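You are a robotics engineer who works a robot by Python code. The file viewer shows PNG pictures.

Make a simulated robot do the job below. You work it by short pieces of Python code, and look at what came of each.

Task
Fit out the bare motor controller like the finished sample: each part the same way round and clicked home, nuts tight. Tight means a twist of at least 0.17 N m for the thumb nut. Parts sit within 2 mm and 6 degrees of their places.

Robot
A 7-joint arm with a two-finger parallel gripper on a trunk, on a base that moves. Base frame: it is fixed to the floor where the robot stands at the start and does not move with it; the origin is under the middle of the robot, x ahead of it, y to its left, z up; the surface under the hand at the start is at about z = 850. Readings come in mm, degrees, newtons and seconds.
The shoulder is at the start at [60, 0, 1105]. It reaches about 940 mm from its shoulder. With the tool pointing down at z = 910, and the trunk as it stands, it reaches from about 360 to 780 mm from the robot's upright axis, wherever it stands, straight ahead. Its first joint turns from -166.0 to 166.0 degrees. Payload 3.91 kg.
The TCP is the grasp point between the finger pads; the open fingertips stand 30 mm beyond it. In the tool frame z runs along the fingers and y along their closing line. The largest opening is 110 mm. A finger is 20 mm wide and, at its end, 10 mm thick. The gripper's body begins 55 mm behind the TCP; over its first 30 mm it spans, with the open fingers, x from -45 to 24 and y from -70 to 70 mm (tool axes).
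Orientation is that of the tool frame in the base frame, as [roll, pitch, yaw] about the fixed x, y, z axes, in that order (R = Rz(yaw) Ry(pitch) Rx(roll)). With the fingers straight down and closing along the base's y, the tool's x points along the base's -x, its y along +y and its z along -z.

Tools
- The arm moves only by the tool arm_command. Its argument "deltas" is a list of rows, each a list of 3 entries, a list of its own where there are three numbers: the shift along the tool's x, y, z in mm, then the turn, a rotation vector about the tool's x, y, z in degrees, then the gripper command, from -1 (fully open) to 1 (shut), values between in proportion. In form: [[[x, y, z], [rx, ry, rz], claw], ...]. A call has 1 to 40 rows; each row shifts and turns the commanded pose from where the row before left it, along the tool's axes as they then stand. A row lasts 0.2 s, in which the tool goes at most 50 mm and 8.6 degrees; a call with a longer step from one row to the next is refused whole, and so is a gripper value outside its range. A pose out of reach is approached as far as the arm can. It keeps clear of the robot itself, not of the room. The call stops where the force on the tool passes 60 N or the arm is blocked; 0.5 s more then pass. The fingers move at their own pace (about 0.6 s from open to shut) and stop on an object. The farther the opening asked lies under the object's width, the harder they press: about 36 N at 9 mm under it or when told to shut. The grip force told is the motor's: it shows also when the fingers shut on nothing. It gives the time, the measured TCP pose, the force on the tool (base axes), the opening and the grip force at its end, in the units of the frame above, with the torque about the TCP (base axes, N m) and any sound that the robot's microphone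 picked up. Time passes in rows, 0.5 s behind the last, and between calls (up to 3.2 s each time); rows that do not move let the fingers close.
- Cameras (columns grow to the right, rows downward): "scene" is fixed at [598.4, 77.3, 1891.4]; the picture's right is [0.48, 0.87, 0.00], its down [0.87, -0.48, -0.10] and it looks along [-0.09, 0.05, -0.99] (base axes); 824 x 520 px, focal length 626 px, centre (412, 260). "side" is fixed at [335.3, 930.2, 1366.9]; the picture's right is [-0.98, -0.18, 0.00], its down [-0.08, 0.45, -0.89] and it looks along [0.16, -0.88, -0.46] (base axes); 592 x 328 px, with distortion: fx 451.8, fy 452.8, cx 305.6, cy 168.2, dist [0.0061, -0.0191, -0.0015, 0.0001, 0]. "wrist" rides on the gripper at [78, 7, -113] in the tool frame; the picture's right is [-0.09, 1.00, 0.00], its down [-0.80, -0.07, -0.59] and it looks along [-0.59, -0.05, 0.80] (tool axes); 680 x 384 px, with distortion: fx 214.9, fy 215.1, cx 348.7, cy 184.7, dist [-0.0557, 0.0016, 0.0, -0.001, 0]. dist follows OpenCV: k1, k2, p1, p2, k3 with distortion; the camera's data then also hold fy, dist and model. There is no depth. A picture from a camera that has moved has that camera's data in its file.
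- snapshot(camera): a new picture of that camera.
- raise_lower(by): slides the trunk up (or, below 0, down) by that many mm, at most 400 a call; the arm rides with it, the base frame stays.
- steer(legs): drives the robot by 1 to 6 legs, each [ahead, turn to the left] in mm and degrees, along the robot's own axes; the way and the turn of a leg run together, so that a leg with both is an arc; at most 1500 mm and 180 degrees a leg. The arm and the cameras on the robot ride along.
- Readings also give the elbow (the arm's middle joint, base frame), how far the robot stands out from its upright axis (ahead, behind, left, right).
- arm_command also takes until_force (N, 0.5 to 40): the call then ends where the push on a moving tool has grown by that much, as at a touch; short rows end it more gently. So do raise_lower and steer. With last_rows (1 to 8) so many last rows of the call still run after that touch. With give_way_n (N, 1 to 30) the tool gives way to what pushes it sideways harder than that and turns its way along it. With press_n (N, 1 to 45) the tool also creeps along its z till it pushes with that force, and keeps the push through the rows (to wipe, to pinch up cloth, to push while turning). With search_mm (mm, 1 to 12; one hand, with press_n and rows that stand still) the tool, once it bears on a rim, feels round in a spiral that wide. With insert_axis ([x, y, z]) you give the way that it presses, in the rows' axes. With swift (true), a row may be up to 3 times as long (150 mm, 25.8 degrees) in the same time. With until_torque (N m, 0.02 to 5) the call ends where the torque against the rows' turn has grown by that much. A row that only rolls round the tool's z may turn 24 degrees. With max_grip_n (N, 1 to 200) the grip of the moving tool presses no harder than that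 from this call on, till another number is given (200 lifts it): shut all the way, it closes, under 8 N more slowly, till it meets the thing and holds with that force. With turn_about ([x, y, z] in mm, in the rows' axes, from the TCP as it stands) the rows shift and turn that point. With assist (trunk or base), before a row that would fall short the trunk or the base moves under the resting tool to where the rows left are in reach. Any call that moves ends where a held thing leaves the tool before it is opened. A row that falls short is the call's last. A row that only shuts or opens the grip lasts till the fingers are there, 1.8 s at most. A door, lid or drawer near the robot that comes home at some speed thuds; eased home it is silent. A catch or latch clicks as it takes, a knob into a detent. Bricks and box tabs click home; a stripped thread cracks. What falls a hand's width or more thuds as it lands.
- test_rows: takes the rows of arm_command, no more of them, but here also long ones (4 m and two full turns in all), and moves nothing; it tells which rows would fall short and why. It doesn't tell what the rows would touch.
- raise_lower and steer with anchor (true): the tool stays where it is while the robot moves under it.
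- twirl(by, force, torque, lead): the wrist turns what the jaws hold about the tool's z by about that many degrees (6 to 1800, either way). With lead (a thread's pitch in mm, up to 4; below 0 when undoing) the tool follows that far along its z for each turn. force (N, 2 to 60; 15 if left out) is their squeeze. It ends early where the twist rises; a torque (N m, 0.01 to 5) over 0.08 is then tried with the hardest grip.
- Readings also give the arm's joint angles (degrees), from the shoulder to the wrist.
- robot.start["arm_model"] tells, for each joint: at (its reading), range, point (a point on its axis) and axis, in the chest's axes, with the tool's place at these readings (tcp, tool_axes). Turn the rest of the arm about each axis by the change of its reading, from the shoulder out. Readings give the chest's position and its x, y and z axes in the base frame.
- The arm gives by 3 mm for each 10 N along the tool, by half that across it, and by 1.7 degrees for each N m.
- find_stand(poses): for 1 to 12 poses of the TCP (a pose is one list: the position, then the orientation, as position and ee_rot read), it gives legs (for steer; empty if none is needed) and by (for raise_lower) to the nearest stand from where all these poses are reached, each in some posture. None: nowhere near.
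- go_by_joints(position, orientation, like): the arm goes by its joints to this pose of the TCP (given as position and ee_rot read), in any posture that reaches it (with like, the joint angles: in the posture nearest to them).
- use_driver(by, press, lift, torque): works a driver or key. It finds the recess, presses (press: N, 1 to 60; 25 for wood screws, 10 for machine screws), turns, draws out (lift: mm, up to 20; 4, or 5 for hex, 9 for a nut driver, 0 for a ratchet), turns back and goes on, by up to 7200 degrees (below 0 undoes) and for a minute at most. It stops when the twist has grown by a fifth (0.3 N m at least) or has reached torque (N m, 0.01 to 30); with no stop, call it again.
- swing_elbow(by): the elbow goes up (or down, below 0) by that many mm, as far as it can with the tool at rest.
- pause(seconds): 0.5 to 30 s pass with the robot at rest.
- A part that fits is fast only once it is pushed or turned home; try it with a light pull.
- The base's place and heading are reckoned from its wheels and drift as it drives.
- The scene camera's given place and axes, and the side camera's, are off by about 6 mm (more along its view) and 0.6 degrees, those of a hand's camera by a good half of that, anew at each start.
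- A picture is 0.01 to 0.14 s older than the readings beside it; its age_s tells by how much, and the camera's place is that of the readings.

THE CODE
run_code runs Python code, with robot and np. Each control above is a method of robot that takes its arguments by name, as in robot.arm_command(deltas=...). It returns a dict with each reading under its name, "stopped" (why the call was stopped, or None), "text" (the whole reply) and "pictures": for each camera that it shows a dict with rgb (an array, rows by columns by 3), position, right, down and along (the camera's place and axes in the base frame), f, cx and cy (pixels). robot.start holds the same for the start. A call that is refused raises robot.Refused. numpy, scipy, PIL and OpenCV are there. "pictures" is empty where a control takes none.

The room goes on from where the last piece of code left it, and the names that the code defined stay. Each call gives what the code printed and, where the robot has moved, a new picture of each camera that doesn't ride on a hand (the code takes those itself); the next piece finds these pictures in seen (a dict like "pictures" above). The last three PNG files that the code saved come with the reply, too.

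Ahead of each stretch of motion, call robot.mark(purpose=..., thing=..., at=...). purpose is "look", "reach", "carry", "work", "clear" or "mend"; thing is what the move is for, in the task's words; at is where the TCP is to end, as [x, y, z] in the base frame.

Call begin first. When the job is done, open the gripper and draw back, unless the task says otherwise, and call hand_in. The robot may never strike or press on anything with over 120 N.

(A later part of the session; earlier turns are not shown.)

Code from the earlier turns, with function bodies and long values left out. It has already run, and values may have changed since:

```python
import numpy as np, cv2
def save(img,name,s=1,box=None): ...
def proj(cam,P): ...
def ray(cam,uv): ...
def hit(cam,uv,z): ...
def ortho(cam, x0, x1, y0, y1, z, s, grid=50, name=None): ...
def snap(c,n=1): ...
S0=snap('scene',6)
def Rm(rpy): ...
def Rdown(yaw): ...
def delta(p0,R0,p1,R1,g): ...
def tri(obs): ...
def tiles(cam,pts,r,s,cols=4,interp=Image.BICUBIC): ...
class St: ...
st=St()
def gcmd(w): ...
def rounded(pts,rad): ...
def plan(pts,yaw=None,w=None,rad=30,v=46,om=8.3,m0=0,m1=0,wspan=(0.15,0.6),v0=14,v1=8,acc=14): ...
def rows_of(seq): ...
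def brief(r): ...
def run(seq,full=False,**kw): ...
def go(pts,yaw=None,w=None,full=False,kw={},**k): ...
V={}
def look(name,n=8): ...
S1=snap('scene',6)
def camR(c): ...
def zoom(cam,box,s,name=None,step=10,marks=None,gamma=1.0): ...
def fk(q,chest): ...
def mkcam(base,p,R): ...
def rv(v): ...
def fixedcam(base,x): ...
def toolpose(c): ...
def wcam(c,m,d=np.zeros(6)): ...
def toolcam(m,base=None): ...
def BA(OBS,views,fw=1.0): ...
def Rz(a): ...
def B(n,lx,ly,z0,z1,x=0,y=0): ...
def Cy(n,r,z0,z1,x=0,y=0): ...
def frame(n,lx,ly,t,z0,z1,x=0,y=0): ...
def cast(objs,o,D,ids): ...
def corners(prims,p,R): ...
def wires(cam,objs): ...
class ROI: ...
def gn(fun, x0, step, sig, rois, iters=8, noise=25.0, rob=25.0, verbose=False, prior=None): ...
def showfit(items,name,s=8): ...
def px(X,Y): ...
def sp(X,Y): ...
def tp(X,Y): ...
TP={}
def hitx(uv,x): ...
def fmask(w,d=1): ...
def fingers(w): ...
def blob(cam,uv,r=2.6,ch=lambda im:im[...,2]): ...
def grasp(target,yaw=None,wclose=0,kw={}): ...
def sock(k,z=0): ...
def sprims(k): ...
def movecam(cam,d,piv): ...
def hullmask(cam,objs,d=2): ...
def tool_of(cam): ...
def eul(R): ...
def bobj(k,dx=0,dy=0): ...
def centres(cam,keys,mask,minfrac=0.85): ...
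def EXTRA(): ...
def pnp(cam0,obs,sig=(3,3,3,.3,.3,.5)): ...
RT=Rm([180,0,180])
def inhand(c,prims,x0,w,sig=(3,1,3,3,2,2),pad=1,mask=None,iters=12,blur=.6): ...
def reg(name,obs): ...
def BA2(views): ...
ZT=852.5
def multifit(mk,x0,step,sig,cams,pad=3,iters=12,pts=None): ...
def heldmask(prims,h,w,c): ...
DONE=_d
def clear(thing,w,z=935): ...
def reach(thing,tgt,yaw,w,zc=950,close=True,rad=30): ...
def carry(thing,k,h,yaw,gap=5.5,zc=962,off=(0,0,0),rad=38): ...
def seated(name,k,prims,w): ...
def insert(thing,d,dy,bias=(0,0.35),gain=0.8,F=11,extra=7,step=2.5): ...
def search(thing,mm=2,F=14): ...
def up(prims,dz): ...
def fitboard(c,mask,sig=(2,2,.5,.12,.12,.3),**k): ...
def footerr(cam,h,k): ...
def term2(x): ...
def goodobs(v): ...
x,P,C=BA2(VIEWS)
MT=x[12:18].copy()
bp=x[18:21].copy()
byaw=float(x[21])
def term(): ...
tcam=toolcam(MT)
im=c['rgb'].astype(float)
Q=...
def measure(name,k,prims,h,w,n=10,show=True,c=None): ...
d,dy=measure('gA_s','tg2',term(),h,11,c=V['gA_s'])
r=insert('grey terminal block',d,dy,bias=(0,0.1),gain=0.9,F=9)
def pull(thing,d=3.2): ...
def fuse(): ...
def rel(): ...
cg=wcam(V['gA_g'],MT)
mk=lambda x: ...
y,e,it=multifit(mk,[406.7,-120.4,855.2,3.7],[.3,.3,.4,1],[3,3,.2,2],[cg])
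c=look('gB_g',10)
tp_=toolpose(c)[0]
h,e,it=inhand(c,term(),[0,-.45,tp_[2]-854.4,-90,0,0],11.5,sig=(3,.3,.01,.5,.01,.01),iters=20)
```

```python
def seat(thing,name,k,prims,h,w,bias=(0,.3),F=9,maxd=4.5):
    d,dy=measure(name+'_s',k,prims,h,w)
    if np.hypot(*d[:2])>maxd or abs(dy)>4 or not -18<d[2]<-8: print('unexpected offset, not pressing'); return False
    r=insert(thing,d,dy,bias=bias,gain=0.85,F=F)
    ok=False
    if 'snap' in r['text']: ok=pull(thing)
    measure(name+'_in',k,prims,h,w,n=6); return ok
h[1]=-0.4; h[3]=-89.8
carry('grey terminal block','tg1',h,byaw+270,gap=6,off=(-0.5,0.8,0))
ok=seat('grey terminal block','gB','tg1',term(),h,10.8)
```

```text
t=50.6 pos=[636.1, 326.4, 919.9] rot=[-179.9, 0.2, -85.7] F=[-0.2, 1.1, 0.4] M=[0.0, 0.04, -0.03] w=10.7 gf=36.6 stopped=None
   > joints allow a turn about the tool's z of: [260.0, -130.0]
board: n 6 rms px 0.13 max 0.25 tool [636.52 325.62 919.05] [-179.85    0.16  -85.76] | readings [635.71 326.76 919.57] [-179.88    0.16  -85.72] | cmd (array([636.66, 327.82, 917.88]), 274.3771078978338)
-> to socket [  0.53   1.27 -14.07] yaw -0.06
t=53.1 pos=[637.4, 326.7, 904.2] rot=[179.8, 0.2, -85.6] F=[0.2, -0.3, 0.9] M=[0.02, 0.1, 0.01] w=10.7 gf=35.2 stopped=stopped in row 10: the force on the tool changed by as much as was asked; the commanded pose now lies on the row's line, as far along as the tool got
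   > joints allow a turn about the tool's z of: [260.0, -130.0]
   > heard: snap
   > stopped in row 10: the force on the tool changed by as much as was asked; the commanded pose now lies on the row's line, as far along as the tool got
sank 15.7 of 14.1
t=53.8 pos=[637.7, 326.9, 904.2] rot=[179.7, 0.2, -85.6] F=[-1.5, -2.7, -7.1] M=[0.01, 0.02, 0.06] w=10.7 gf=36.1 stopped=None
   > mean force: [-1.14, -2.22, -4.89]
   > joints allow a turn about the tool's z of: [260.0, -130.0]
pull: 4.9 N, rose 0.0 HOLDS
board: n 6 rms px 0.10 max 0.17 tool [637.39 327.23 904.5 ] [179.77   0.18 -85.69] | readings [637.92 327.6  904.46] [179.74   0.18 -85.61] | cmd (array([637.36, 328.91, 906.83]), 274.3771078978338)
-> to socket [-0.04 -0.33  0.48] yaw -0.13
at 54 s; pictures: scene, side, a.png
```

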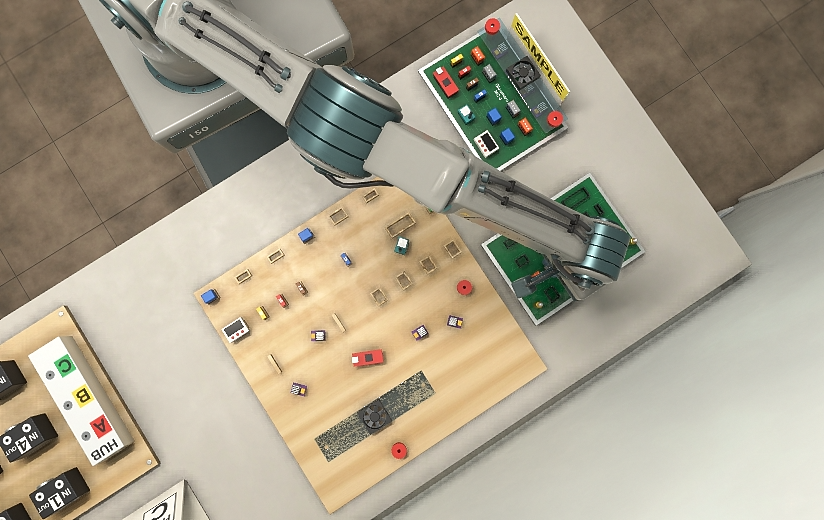

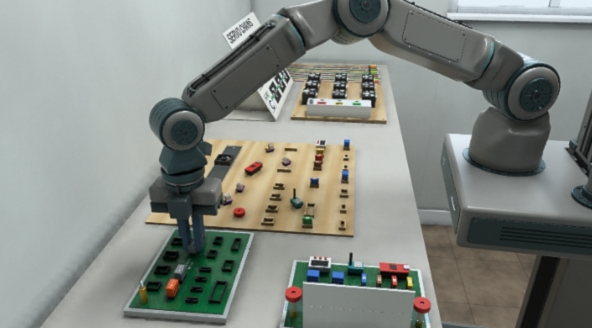

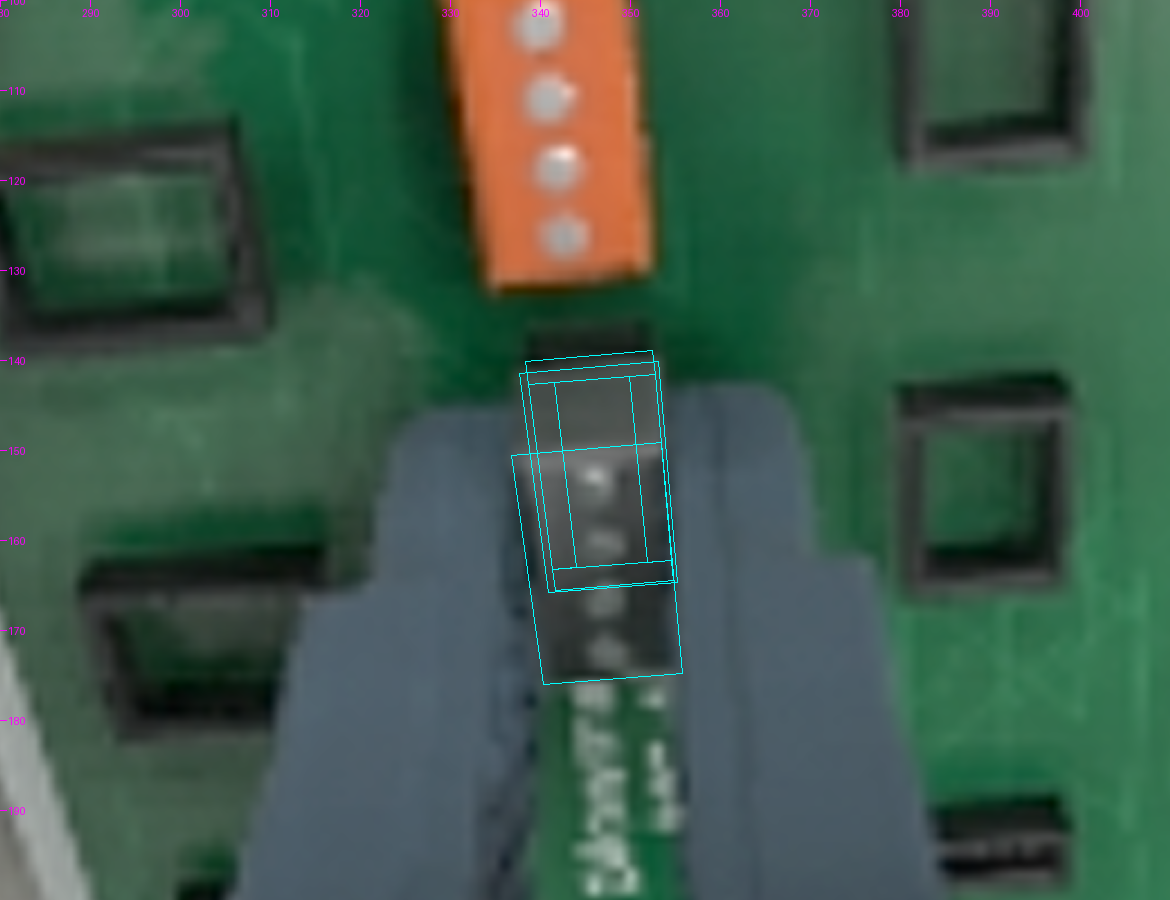

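```python
DONE['tg1']=term()
cg=wcam(V['gA_g'],MT); cg2=wcam(V['gB_g'],MT); ch2=wcam(V['oA_h2'],MT); cob=wcam(V['oB_g'],MT); SC=dict(C['S']); SC['rgb']=S1['rgb']; DC=C['D']; CW=C['start']; CS=C['sample']; S0c=dict(SC); S0c['rgb']=S0['rgb']
its=[]
for k,lx,ly,cams in(('rB',14.8,18.6,[cg2,SC,ch2]),('rA',14.8,18.6,[cob,SC,ch2]),('f75',20,6.5,[cg,SC]),('f10',20,6.5,[cg,cg2,SC]),('f20',20,6.5,[cg,cg2,SC]),('f15',20,6.5,[SC,DC,CW])):
    nx_,ny_={14.8:(16.3,20.3),20:(20.3,8.7)}[lx]
    mk=lambda x:[([B('b',lx,ly,x[4],x[3])]+frame('n',nx_,ny_,2.2,0,7.5),np.array([x[0],x[1],ZT]),Rz(x[2]))]
    y,e,it=multifit(mk,[TP[k][0],TP[k][1],3.9,24.5,10],[.4,.4,1.5,.5,.7],[3,3,1,3,2],cams); print(k,y,round(e,1),len(it)); TP[k]=np.array([y[0],y[1],ZT+y[3],y[2]]); its+=it
showfit(its,'a.png',5)
clear('grey terminal block',20,928)
reach('relay',[TP['rB'][0]+.7,TP['rB'][1]+.4,899.5],183.9,31)
c=look('rB_g',10); tp_=toolpose(c)[0]; print(tp_,st.p)
h,e,it=inhand(c,rel(),[0,-.45,tp_[2]-854.4,0,0,0],18.3,sig=(3,.3,.01,.5,.01,.01),iters=20); print(h,e)
def ovl(c,prims,h,name='b.png',box=(280,100,410,200),s=9): zoom(c,box,s,name,gamma=.7,marks=wires(toolcam(MT),[(prims,np.array(h[:3]),RT@Rz(h[3]))]))
ovl(c,rel(),h)
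```

```text
rB [ 410.67 -179.52    3.72   24.79    9.34] 19.6 3
rA [399.08   2.33   3.73  24.27   7.84] 14.9 3
f75 [469.6  -44.48   3.5   23.91  10.73] 20.4 2
f10 [472.34 -81.23   3.54  23.33  10.84] 22.1 3
f20 [ 474.98 -118.17    3.5    22.92    9.93] 17.4 3
f15 [464.58  41.23   4.45  23.59  11.15] 18.4 3
t=55.7 pos=[637.5, 328.3, 928.9] rot=[-179.9, 0.0, -85.7] F=[-0.2, -0.6, -0.8] M=[0.0, 0.0, 0.0] w=20.0 gf=0.1 stopped=None
   > joints allow a turn about the tool's z of: [260.0, -130.0]
   > heard: pop
t=59.8 pos=[411.2, -179.0, 898.5] rot=[179.9, 0.2, -176.1] F=[0.2, -0.4, -0.2] M=[-0.03, -0.02, -0.01] w=17.9 gf=36.0 stopped=None
   > joints allow a turn about the tool's z of: [260.0, -200.0]
[ 411.5  -179.39  898.37] [ 411.37 -179.12  899.5 ]
[ 0.27 -0.38 43.97  0.17 -0.    0.  ] 8.674968018567924
at 60 s; pictures: scene, side, a.png, b.png
```

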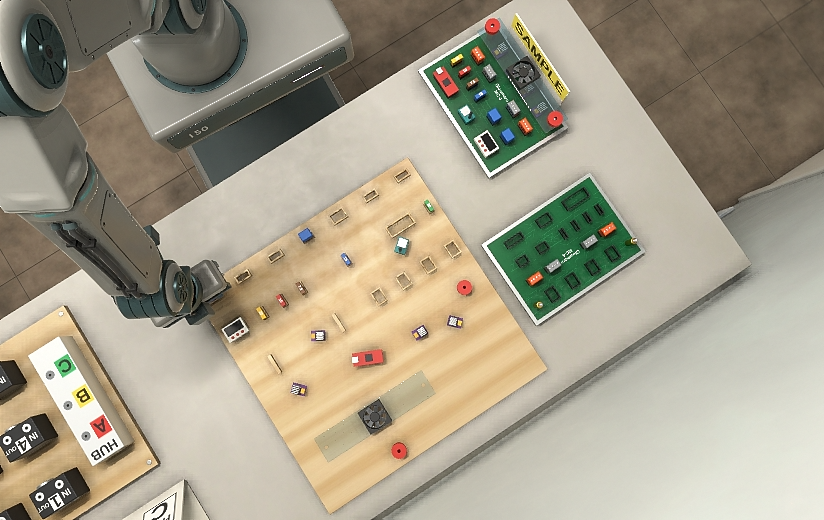

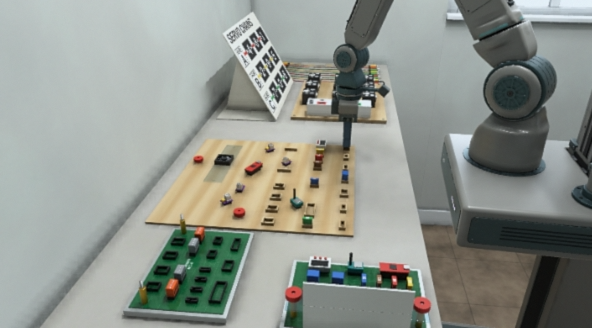

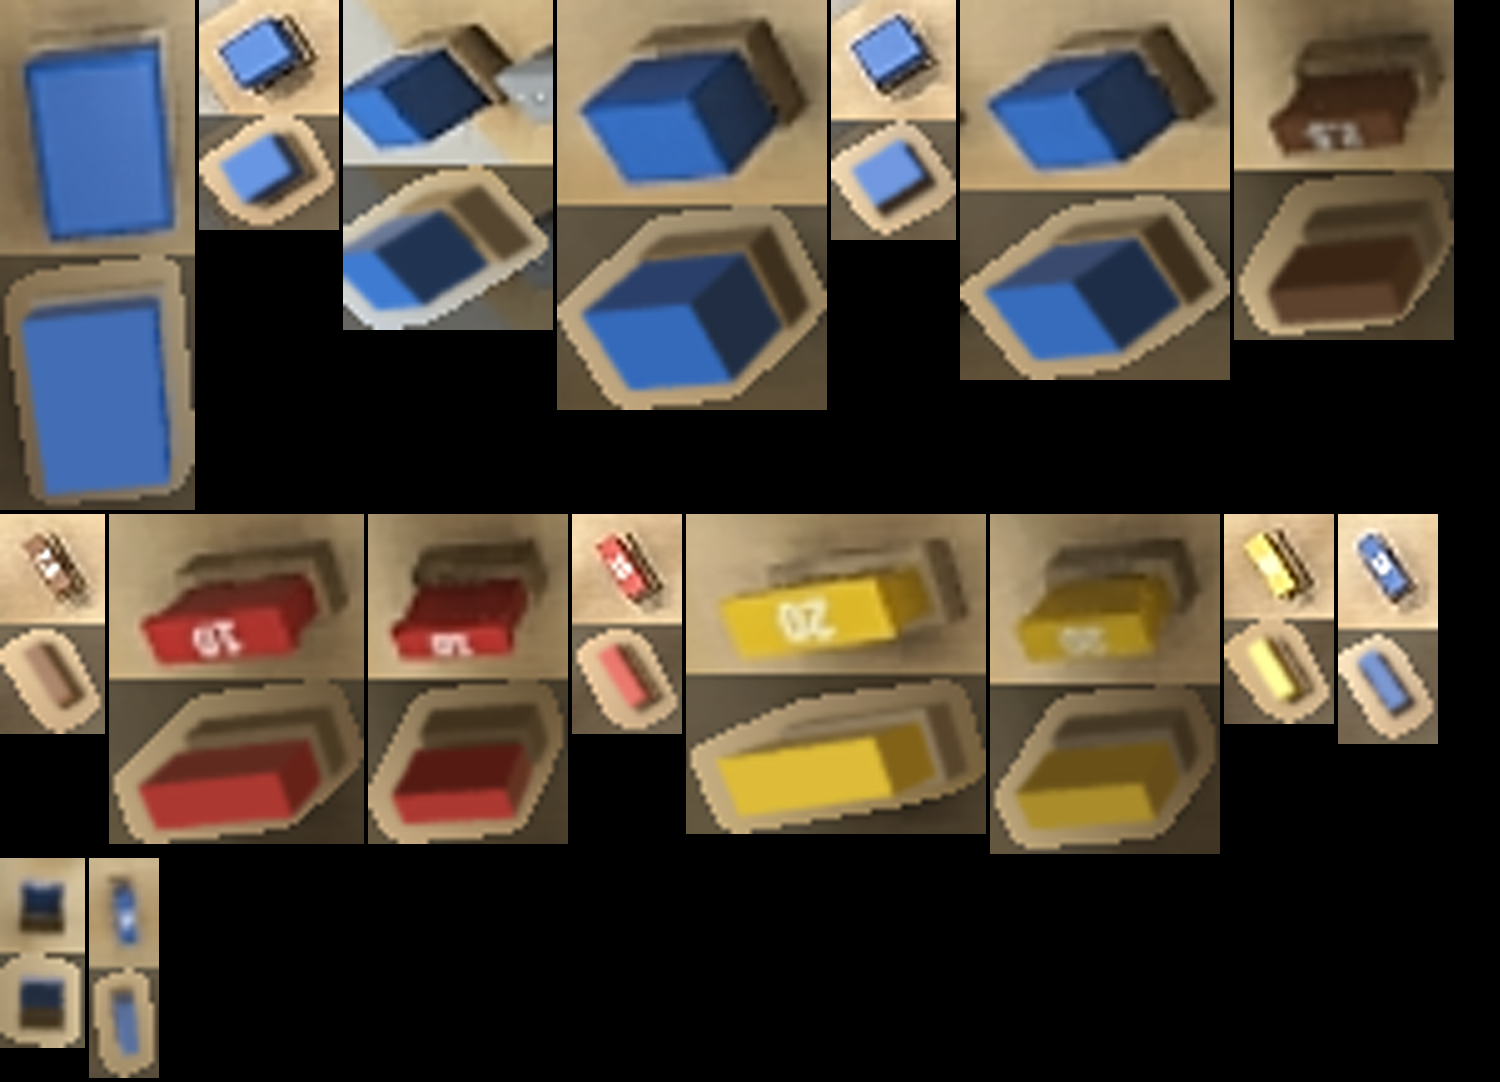

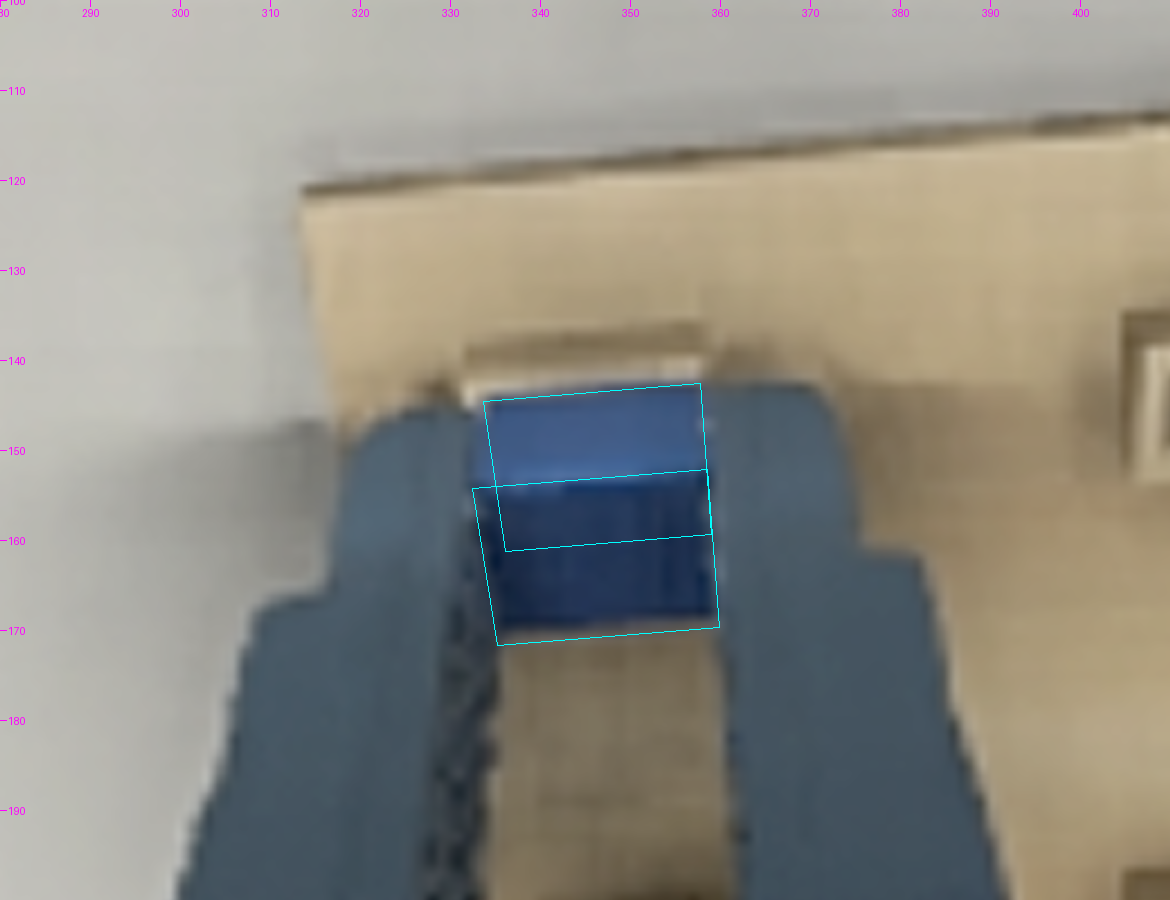

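```python
def pull(thing,d=2.4):
    # a short tug, eased off again in the same call so that the force cannot build up
    robot.mark(purpose='work',thing=thing,at=[float(v) for v in st.p+[0,0,1]])
    z=st.r['position'][2]; p0=st.p.copy(); seq=[(p0+[0,0,1.2*i],st.yaw,st.w) for i in(1,2,3,4)]+[(p0+[0,0,4.3],st.yaw,st.w)]
    r=run(seq,until_force=2.0+max(0,st.r['force'][2]),last_rows=1)
    ok=bool(r['stopped']) and 'pop' not in r['text'] and r['position'][2]-z<1.3
    if r['stopped']: st.p[2]=r['position'][2]-0.5
    print('pull: rose %.1f, now %.1f N'%(r['position'][2]-z,-r['force'][2]),'HOLDS' if ok else 'CHECK'); return ok
def rel(): return [B('body',14.8,18.6,8,23)]
h=np.array([0.75,-0.4,44,0,0,0])
carry('relay','rel1',h,byaw+180,gap=5.5,off=(0,-0.3,0))
d,dy=measure('rB_s','rel1',rel(),h,17.9)
c=V['rB_s']; cb=c['cb']
D2=snap('side',4)
zoom(c,(300,110,480,220),8,'b.png',gamma=.7,marks=sum([wires(cb,[(term()[:1],sock(k),Rz(byaw))]) for k in('to1','tg1','tg2')],[]))
```

```text
t=63.4 pos=[606.7, 291.5, 916.8] rot=[179.7, 0.2, -175.7] F=[-0.2, -0.4, -0.1] M=[-0.03, -0.02, 0.01] w=17.9 gf=36.3 stopped=None
   > joints allow a turn about the tool's z of: [180.0, -230.0]
board: n 10 rms px 0.09 max 0.23 tool [606.21 290.9  916.96] [ 179.7     0.26 -175.97] | readings [606.27 291.05 916.76] [ 179.7     0.25 -175.67] | cmd (array([606.91, 291.5 , 917.7 ]), 184.37710789783384)
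-> to socket [  0.52   0.65 -11.66] yaw 0.35
at 63 s; pictures: scene, side, a.png, b.png
```

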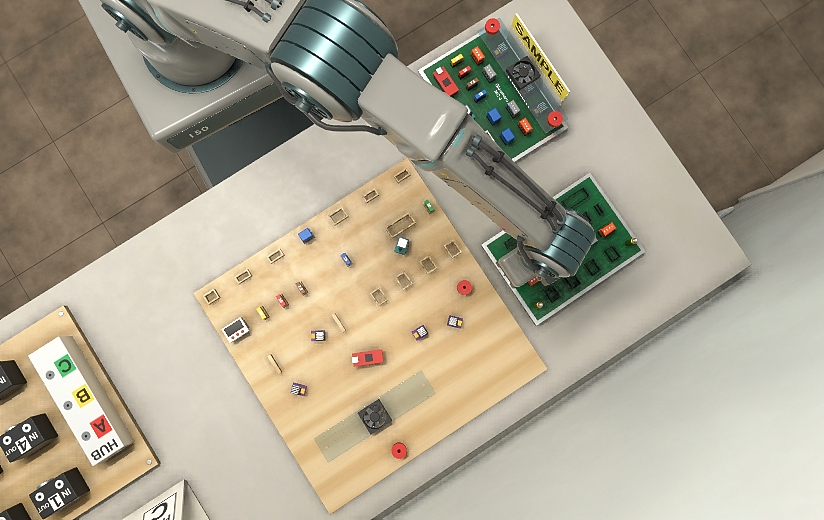

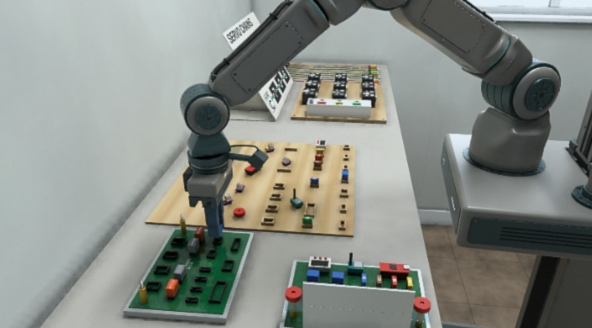

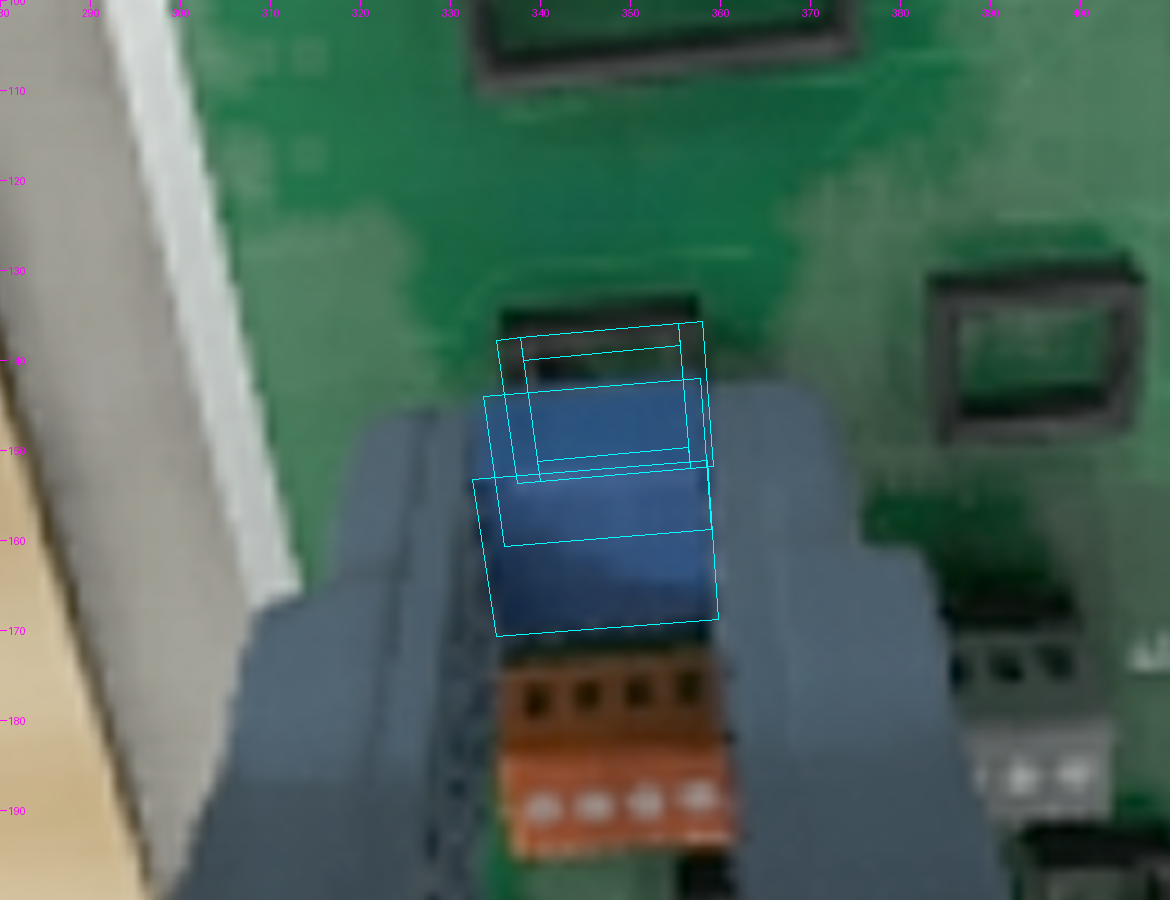

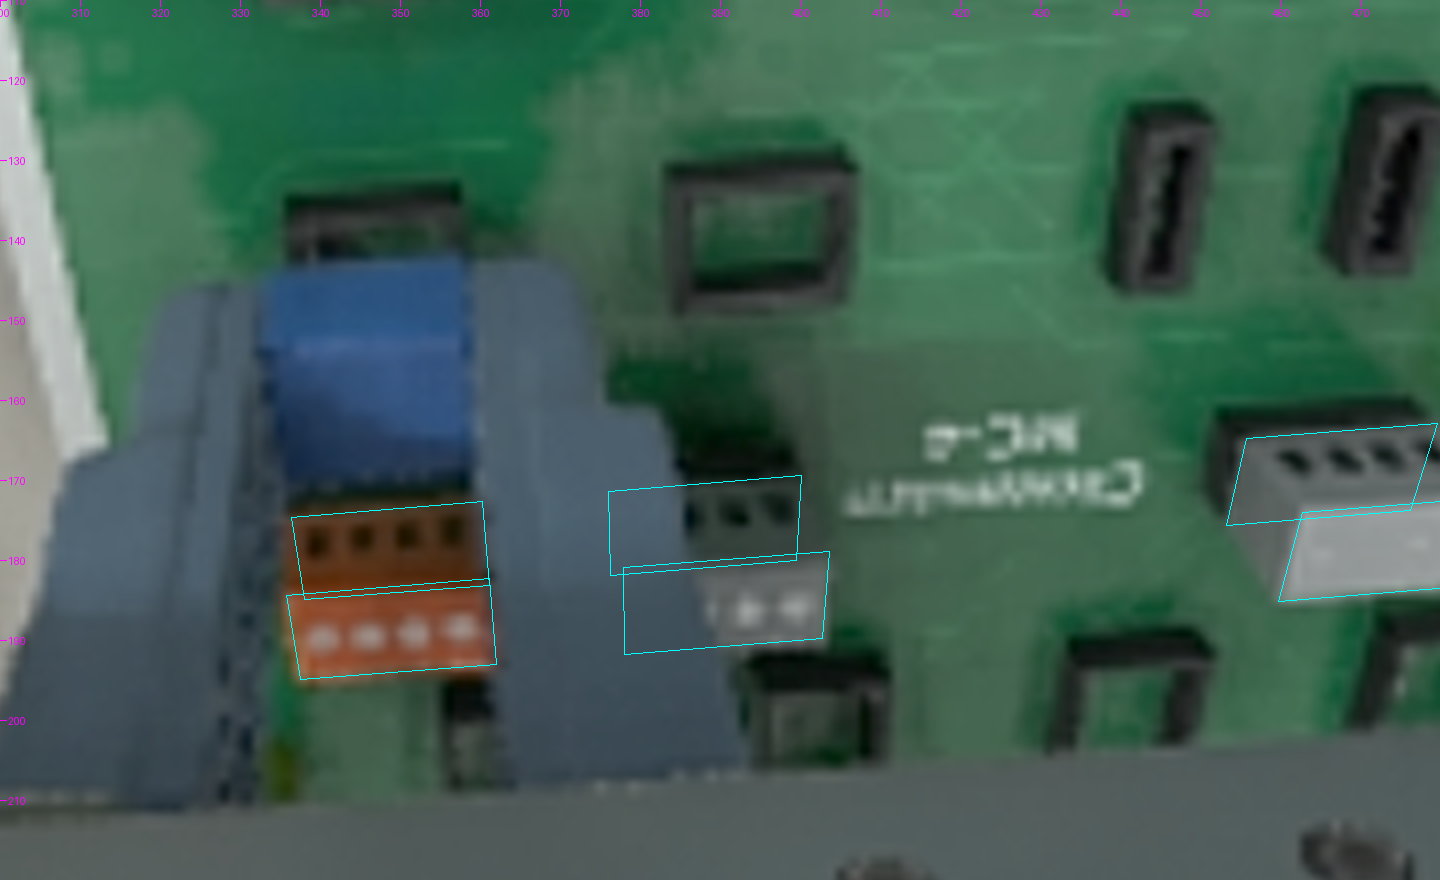

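```python
def pull(thing):
    # a slow tug that ends, and eases off, at about 2.5 N
    robot.mark(purpose='work',thing=thing,at=[float(v) for v in st.p+[0,0,1]])
    z=st.r['position'][2]; p0=st.p.copy(); seq=[(p0+[0,0,d_],st.yaw,st.w) for d_ in(.9,1.5,2.0,2.4,2.8,3.2,3.6,4.0)]
    r=run(seq,until_force=2.5+0.5*max(0,st.r['force'][2]-1))
    ok=bool(r['stopped']) and 'pop' not in r['text'] and r['position'][2]-z<1.3
    if r['stopped']: st.p[2]=r['position'][2]
    print('pull: rose %.1f, now %.1f N'%(r['position'][2]-z,-r['force'][2]),'HOLDS' if ok else 'CHECK'); return ok
r=insert('relay',d,dy,bias=(0,.25),gain=0.85,F=9)
if 'snap' in r['text']: ok=pull('relay')
measure('rB_in','rel1',rel(),h,17.9,n=6)
```

```text
t=65.6 pos=[607.4, 290.9, 906.3] rot=[179.7, 0.2, -175.7] F=[0.4, 0.4, -4.3] M=[-0.03, 0.0, 0.02] w=17.9 gf=36.2 stopped=stopped in row 8: the force on the tool changed by as much as was asked; the commanded pose now lies on the row's line, as far along as the tool got
   > joints allow a turn about the tool's z of: [180.0, -230.0]
   > heard: snap
   > stopped in row 8: the force on the tool changed by as much as was asked; the commanded pose now lies on the row's line, as far along as the tool got
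sank 10.5 of 11.7
t=66.6 pos=[607.3, 290.8, 906.3] rot=[179.6, 0.3, -175.7] F=[0.0, 1.0, -0.7] M=[0.06, -0.05, -0.01] w=17.9 gf=35.8 stopped=stopped in row 2: the force on the tool changed by as much as was asked; the commanded pose now lies on the row's line, as far along as the tool got
   > joints allow a turn about the tool's z of: [180.0, -230.0]
   > stopped in row 2: the force on the tool changed by as much as was asked; the commanded pose now lies on the row's line, as far along as the tool got
pull: rose 0.0, now 0.7 N HOLDS
board: n 10 rms px 0.11 max 0.31 tool [606.41 291.22 906.68] [ 179.64    0.28 -175.96] | readings [607.05 290.62 906.38] [ 179.65    0.29 -175.7 ] | cmd (array([607.36, 291.84, 906.3 ]), 184.37710789783384)
-> to socket [ 0.31  0.28 -1.37] yaw 0.34
at 67 s; pictures: scene, side, a.png
```

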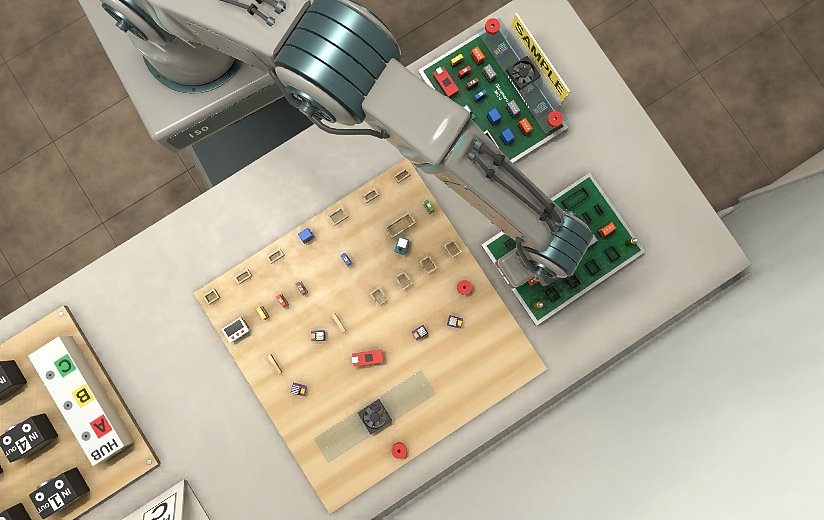

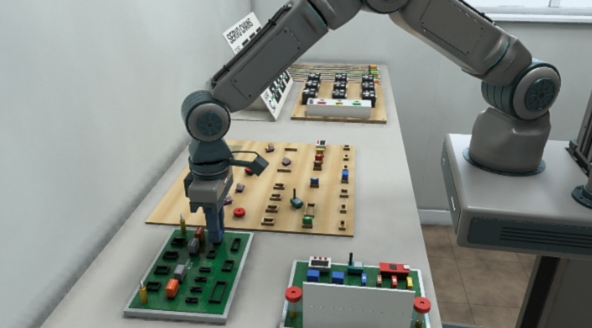

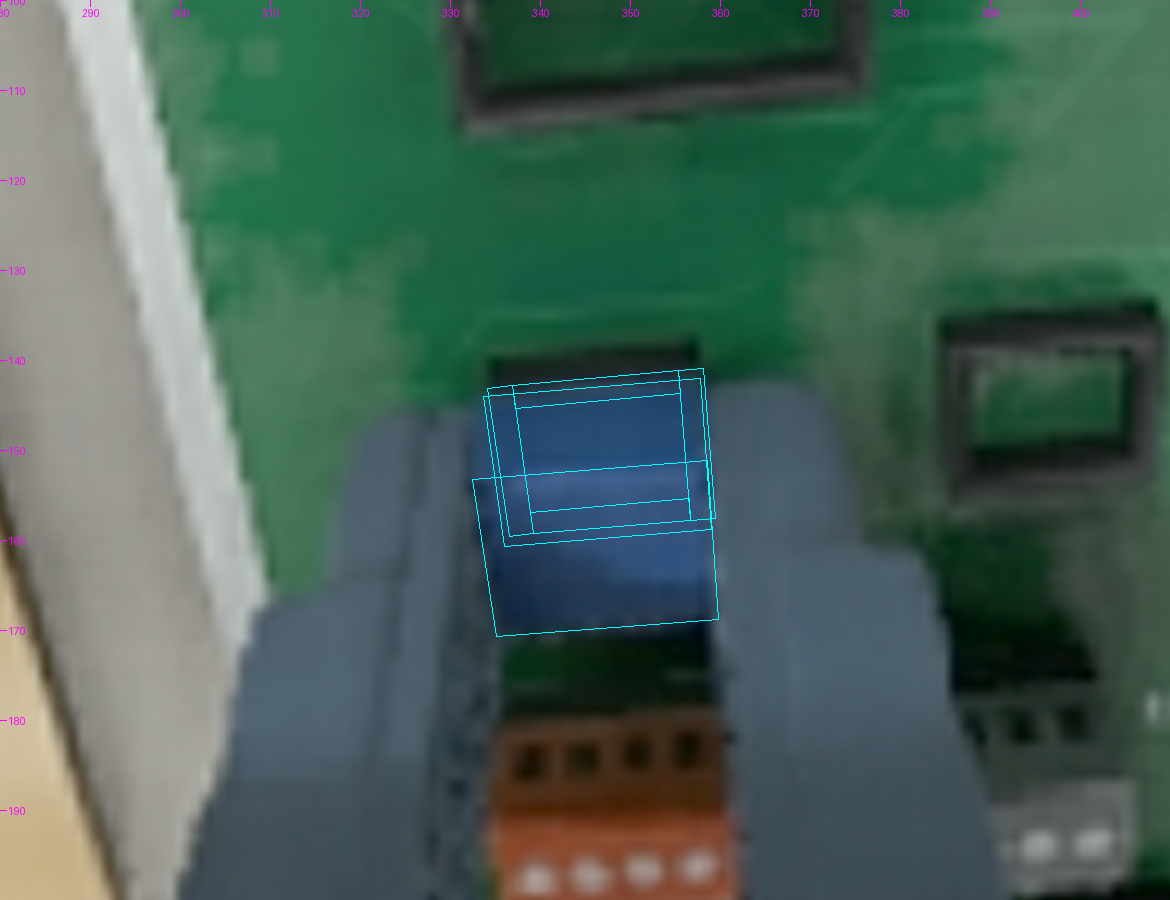

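```python
DONE['rel1']=rel()
def pull(thing):
    # a slow tug that ends, and eases off, at about 2.5 N
    f0=st.r['force'][2]
    if f0<-2.2: print('already bears a pull of %.1f N: HOLDS'%-f0); return True
    robot.mark(purpose='work',thing=thing,at=[float(v) for v in st.p+[0,0,1]])
    z=st.r['position'][2]; p0=st.p.copy(); k=max(0,f0)*.3; seq=[(p0+[0,0,k+.45*i],st.yaw,st.w) for i in range(1,10)]
    r=run(seq,until_force=float(np.clip(2.4+f0,1.8,12)))
    ok=bool(r['stopped']) and 'pop' not in r['text'] and r['position'][2]-z<1.3
    if r['stopped']: st.p[2]=r['position'][2]
    print('pull: rose %.1f, now %.1f N'%(r['position'][2]-z,-r['force'][2]),'HOLDS' if ok else 'CHECK'); return ok
clear('relay',27,926)
s=sock('tg1'); tgt=np.array([s[0],s[1],904.5])
robot.mark(purpose='mend',thing='grey terminal block',at=list(map(float,tgt)))
seq=plan([[st.p[0]+4,st.p[1]+4,934],[tgt[0],tgt[1],932],tgt],byaw+270,22,rad=12,m0=2,m1=24,v0=8,v1=4,v=14); seq.append((seq[-1][0],seq[-1][1],0)); run(seq)
c=look('gB_g2',10); tp_=toolpose(c)[0]
old=DONE.pop('tg1')
h,e,it=inhand(c,term(),[0,-.4,tp_[2]-bp[2],-90,0,0],11.5,sig=(3,.3,.01,.5,.01,.01),iters=20); print(h,e)
d,dy=measure('gB_g2','tg1',term(),h,10.8,c=c)
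```

```text
t=67.8 pos=[608.4, 290.0, 925.8] rot=[-180.0, 0.0, -175.6] F=[-0.8, -0.1, 0.3] M=[0.03, 0.02, -0.01] w=26.8 gf=0.1 stopped=None
   > joints allow a turn about the tool's z of: [180.0, -230.0]
t=71.4 pos=[636.8, 327.0, 903.8] rot=[-179.8, 0.1, -85.7] F=[0.3, -0.5, 0.7] M=[-0.03, -0.01, 0.0] w=10.8 gf=35.9 stopped=None
   > joints allow a turn about the tool's z of: [260.0, -130.0]
[ -2.8   -0.47  42.39 -89.87  -0.     0.  ] 10.749868407892818
board: n 6 rms px 0.15 max 0.38 tool [636.82 325.98 903.78] [-179.83    0.06  -85.84] | readings [636.78 327.14 903.69] [-179.81    0.04  -85.63] | cmd (array([637.5 , 327.84, 904.5 ]), 274.3771078978338)
-> to socket [ 0.29 -1.02 -0.1 ] yaw 0.09
at 71 s; pictures: scene, side, a.png
```

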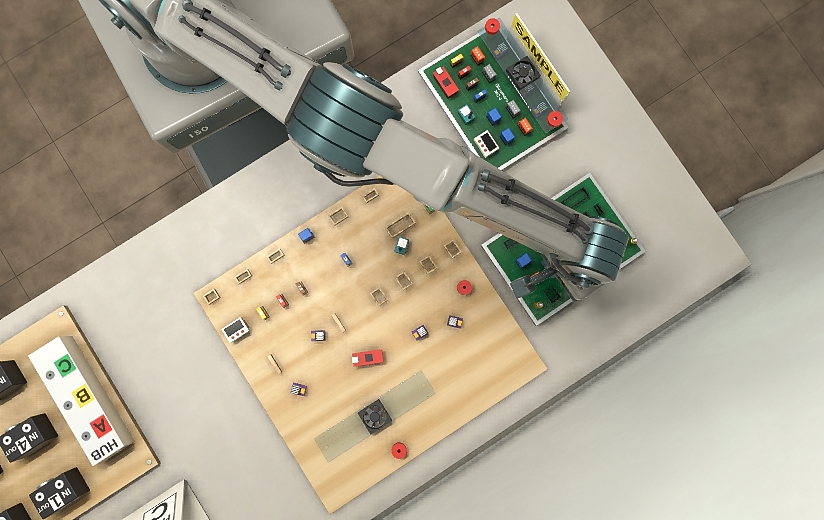

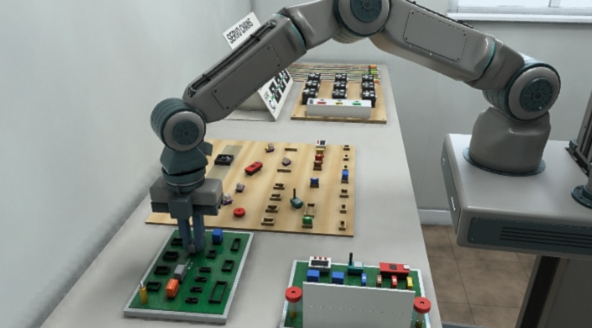

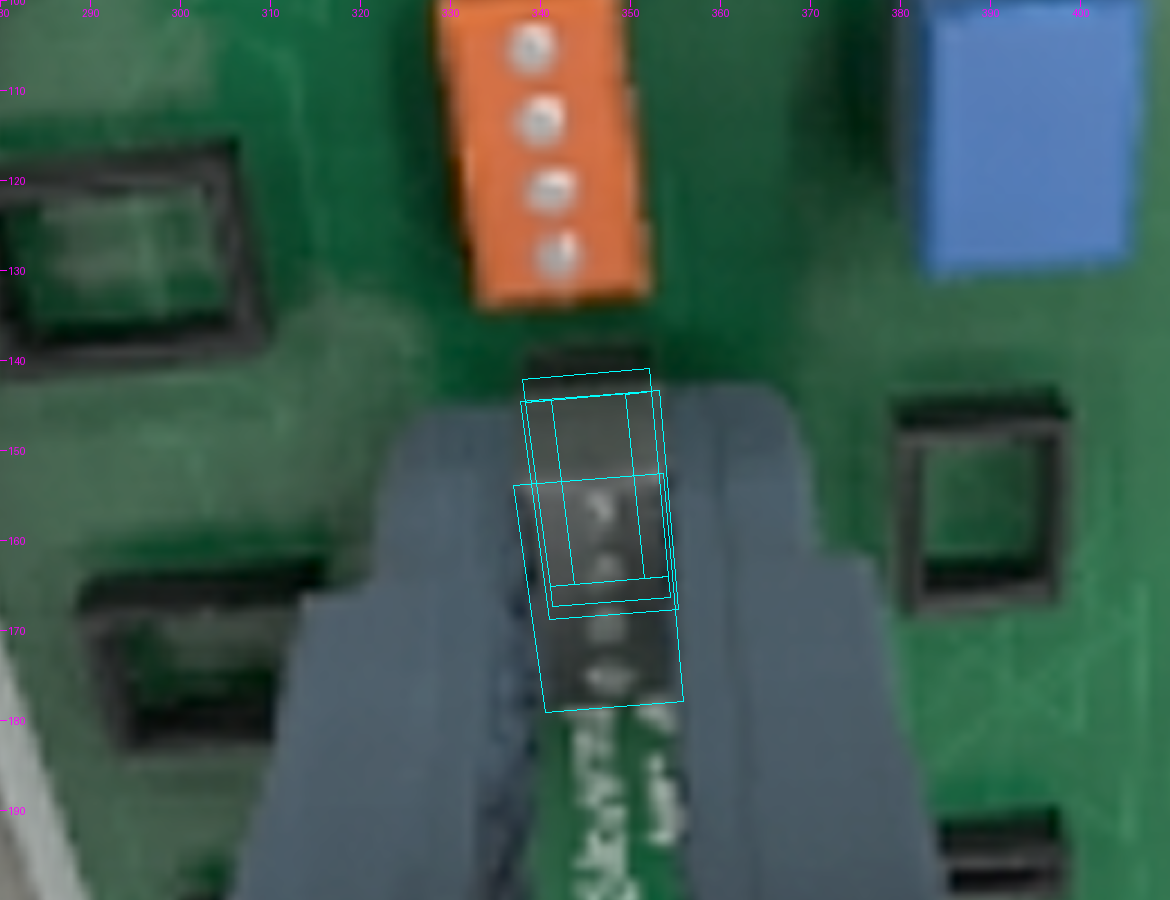

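```python
robot.mark(purpose='mend',thing='grey terminal block',at=[float(v) for v in st.p+[0,0,8]])
p0=st.p.copy(); r=run([(p0+[0,0,d_],st.yaw,0) for d_ in(.6,1.3,2.2,3.5,5.5,8,9)],until_force=3)
if not r['stopped']:
    h=np.array([-2.1,-0.4,41.2,-89.9,0,0])
    d,dy=measure('gB_s2','tg1',term(),h,10.8)
    r=insert('grey terminal block',d,dy,bias=(0,.1),gain=0.85,F=9)
    if 'snap' in r['text']: ok=pull('grey terminal block')
    measure('gB_in2','tg1',term(),h,10.8,n=6)
```

```text
t=73.1 pos=[637.6, 326.9, 913.7] rot=[-179.8, 0.1, -85.7] F=[0.2, -0.1, -0.1] M=[0.02, -0.02, -0.01] w=10.8 gf=36.1 stopped=None
   > joints allow a turn about the tool's z of: [260.0, -130.0]
board: n 6 rms px 0.13 max 0.31 tool [636.9  326.53 913.96] [-179.86    0.18  -85.89] | readings [636.95 327.11 913.92] [-179.82    0.16  -85.68] | cmd (array([637.5 , 327.84, 913.5 ]), 274.3771078978338)
-> to socket [  0.26  -0.96 -11.47] yaw 0.17
t=75.0 pos=[638.6, 325.5, 904.6] rot=[180.0, 0.1, -85.8] F=[0.5, 1.0, -1.2] M=[-0.01, 0.08, -0.01] w=10.8 gf=35.9 stopped=stopped in row 7: the force on the tool changed by as much as was asked; the commanded pose now lies on the row's line, as far along as the tool got
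   > joints allow a turn about the tool's z of: [260.0, -130.0]
   > heard: snap
   > stopped in row 7: the force on the tool changed by as much as was asked; the commanded pose now lies on the row's line, as far along as the tool got
sank 9.1 of 11.5
t=75.9 pos=[638.6, 325.5, 904.6] rot=[179.9, 0.0, -85.6] F=[-0.1, -0.5, 0.4] M=[0.0, 0.11, 0.03] w=10.8 gf=36.3 stopped=stopped in row 2: the force on the tool changed by as much as was asked; the commanded pose now lies on the row's line, as far along as the tool got
   > joints allow a turn about the tool's z of: [260.0, -130.0]
   > stopped in row 2: the force on the tool changed by as much as was asked; the commanded pose now lies on the row's line, as far along as the tool got
pull: rose 0.0, now -0.4 N HOLDS
board: n 6 rms px 0.15 max 0.38 tool [637.45 325.87 902.79] [179.95   0.07 -85.75] | readings [637.82 325.28 904.03] [179.96   0.05 -85.58] | cmd (array([637.8 , 327.03, 904.6 ]), 274.3771078978338)
-> to socket [-0.16 -0.2  -0.29] yaw 0.03
at 76 s; pictures: scene, side, a.png
```

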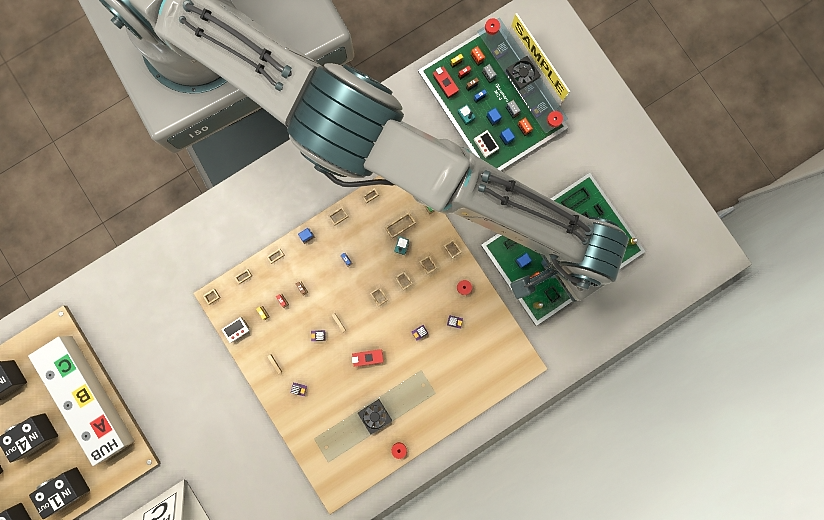

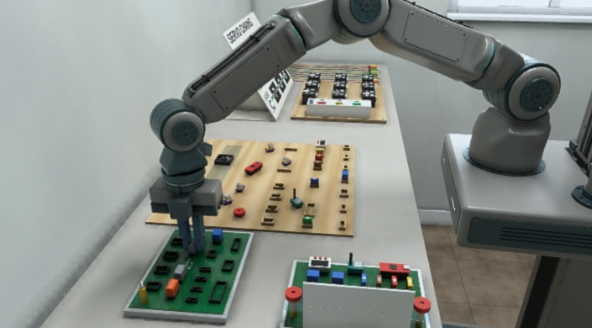

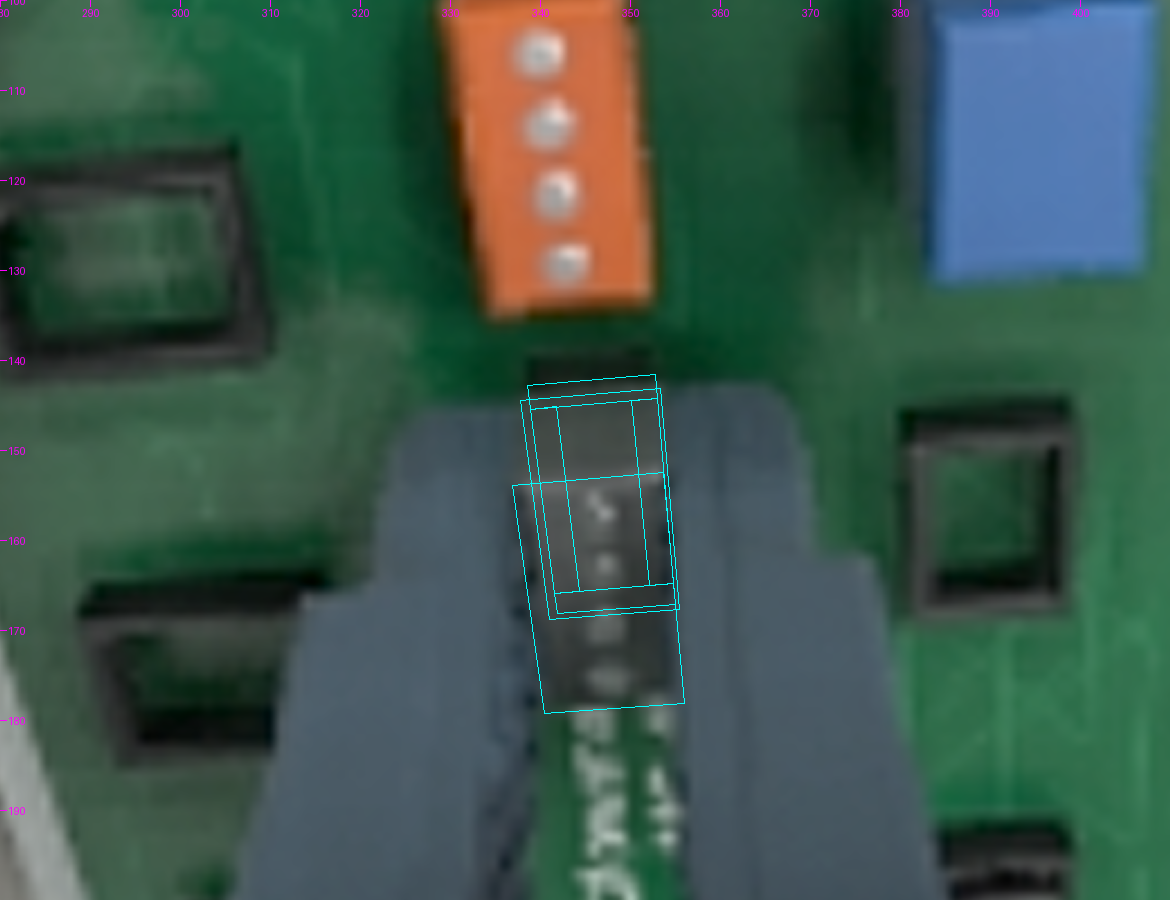

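```python
DONE['tg1']=term()
def rel(): return [B('body',14.4,18.6,8.6,23.6)]
DONE['rel1']=rel()
print(inhand(V['rB_g'],rel(),[0.4,-.4,45.2,0,0,0],18.3,sig=(3,.3,.01,.5,.01,.01),iters=20)[0])
clear('grey terminal block',20,928)
reach('relay',[TP['rA'][0]+.3,TP['rA'][1]+.3,899.5],183.9,31)
c=look('rA_g',10); tp_=toolpose(c)[0]; print(tp_,st.p)
h,e,it=inhand(c,rel(),[0,-.4,tp_[2]-853.3,0,0,0],18.3,sig=(3,.3,.01,.5,.01,.01),iters=20); print(h,e)
ovl(c,rel(),h)
```

```text
[ 0.24 -0.34 45.2  -0.37 -0.    0.  ]
t=77.2 pos=[639.6, 326.6, 927.0] rot=[179.9, 0.0, -85.6] F=[0.0, 0.2, -0.5] M=[-0.02, 0.03, -0.01] w=19.8 gf=0.1 stopped=None
   > joints allow a turn about the tool's z of: [260.0, -130.0]
t=80.9 pos=[398.9, 3.0, 895.4] rot=[180.0, 0.4, -176.0] F=[-0.1, -0.2, 0.9] M=[0.01, 0.01, 0.01] w=17.7 gf=35.8 stopped=None
   > joints allow a turn about the tool's z of: [240.0, -230.0]
[399.32   2.73 895.67] [399.38   2.63 899.5 ]
[ 0.17 -0.46 42.37  0.42  0.    0.  ] 7.137802926523957
at 81 s; pictures: scene, side, b.png
```

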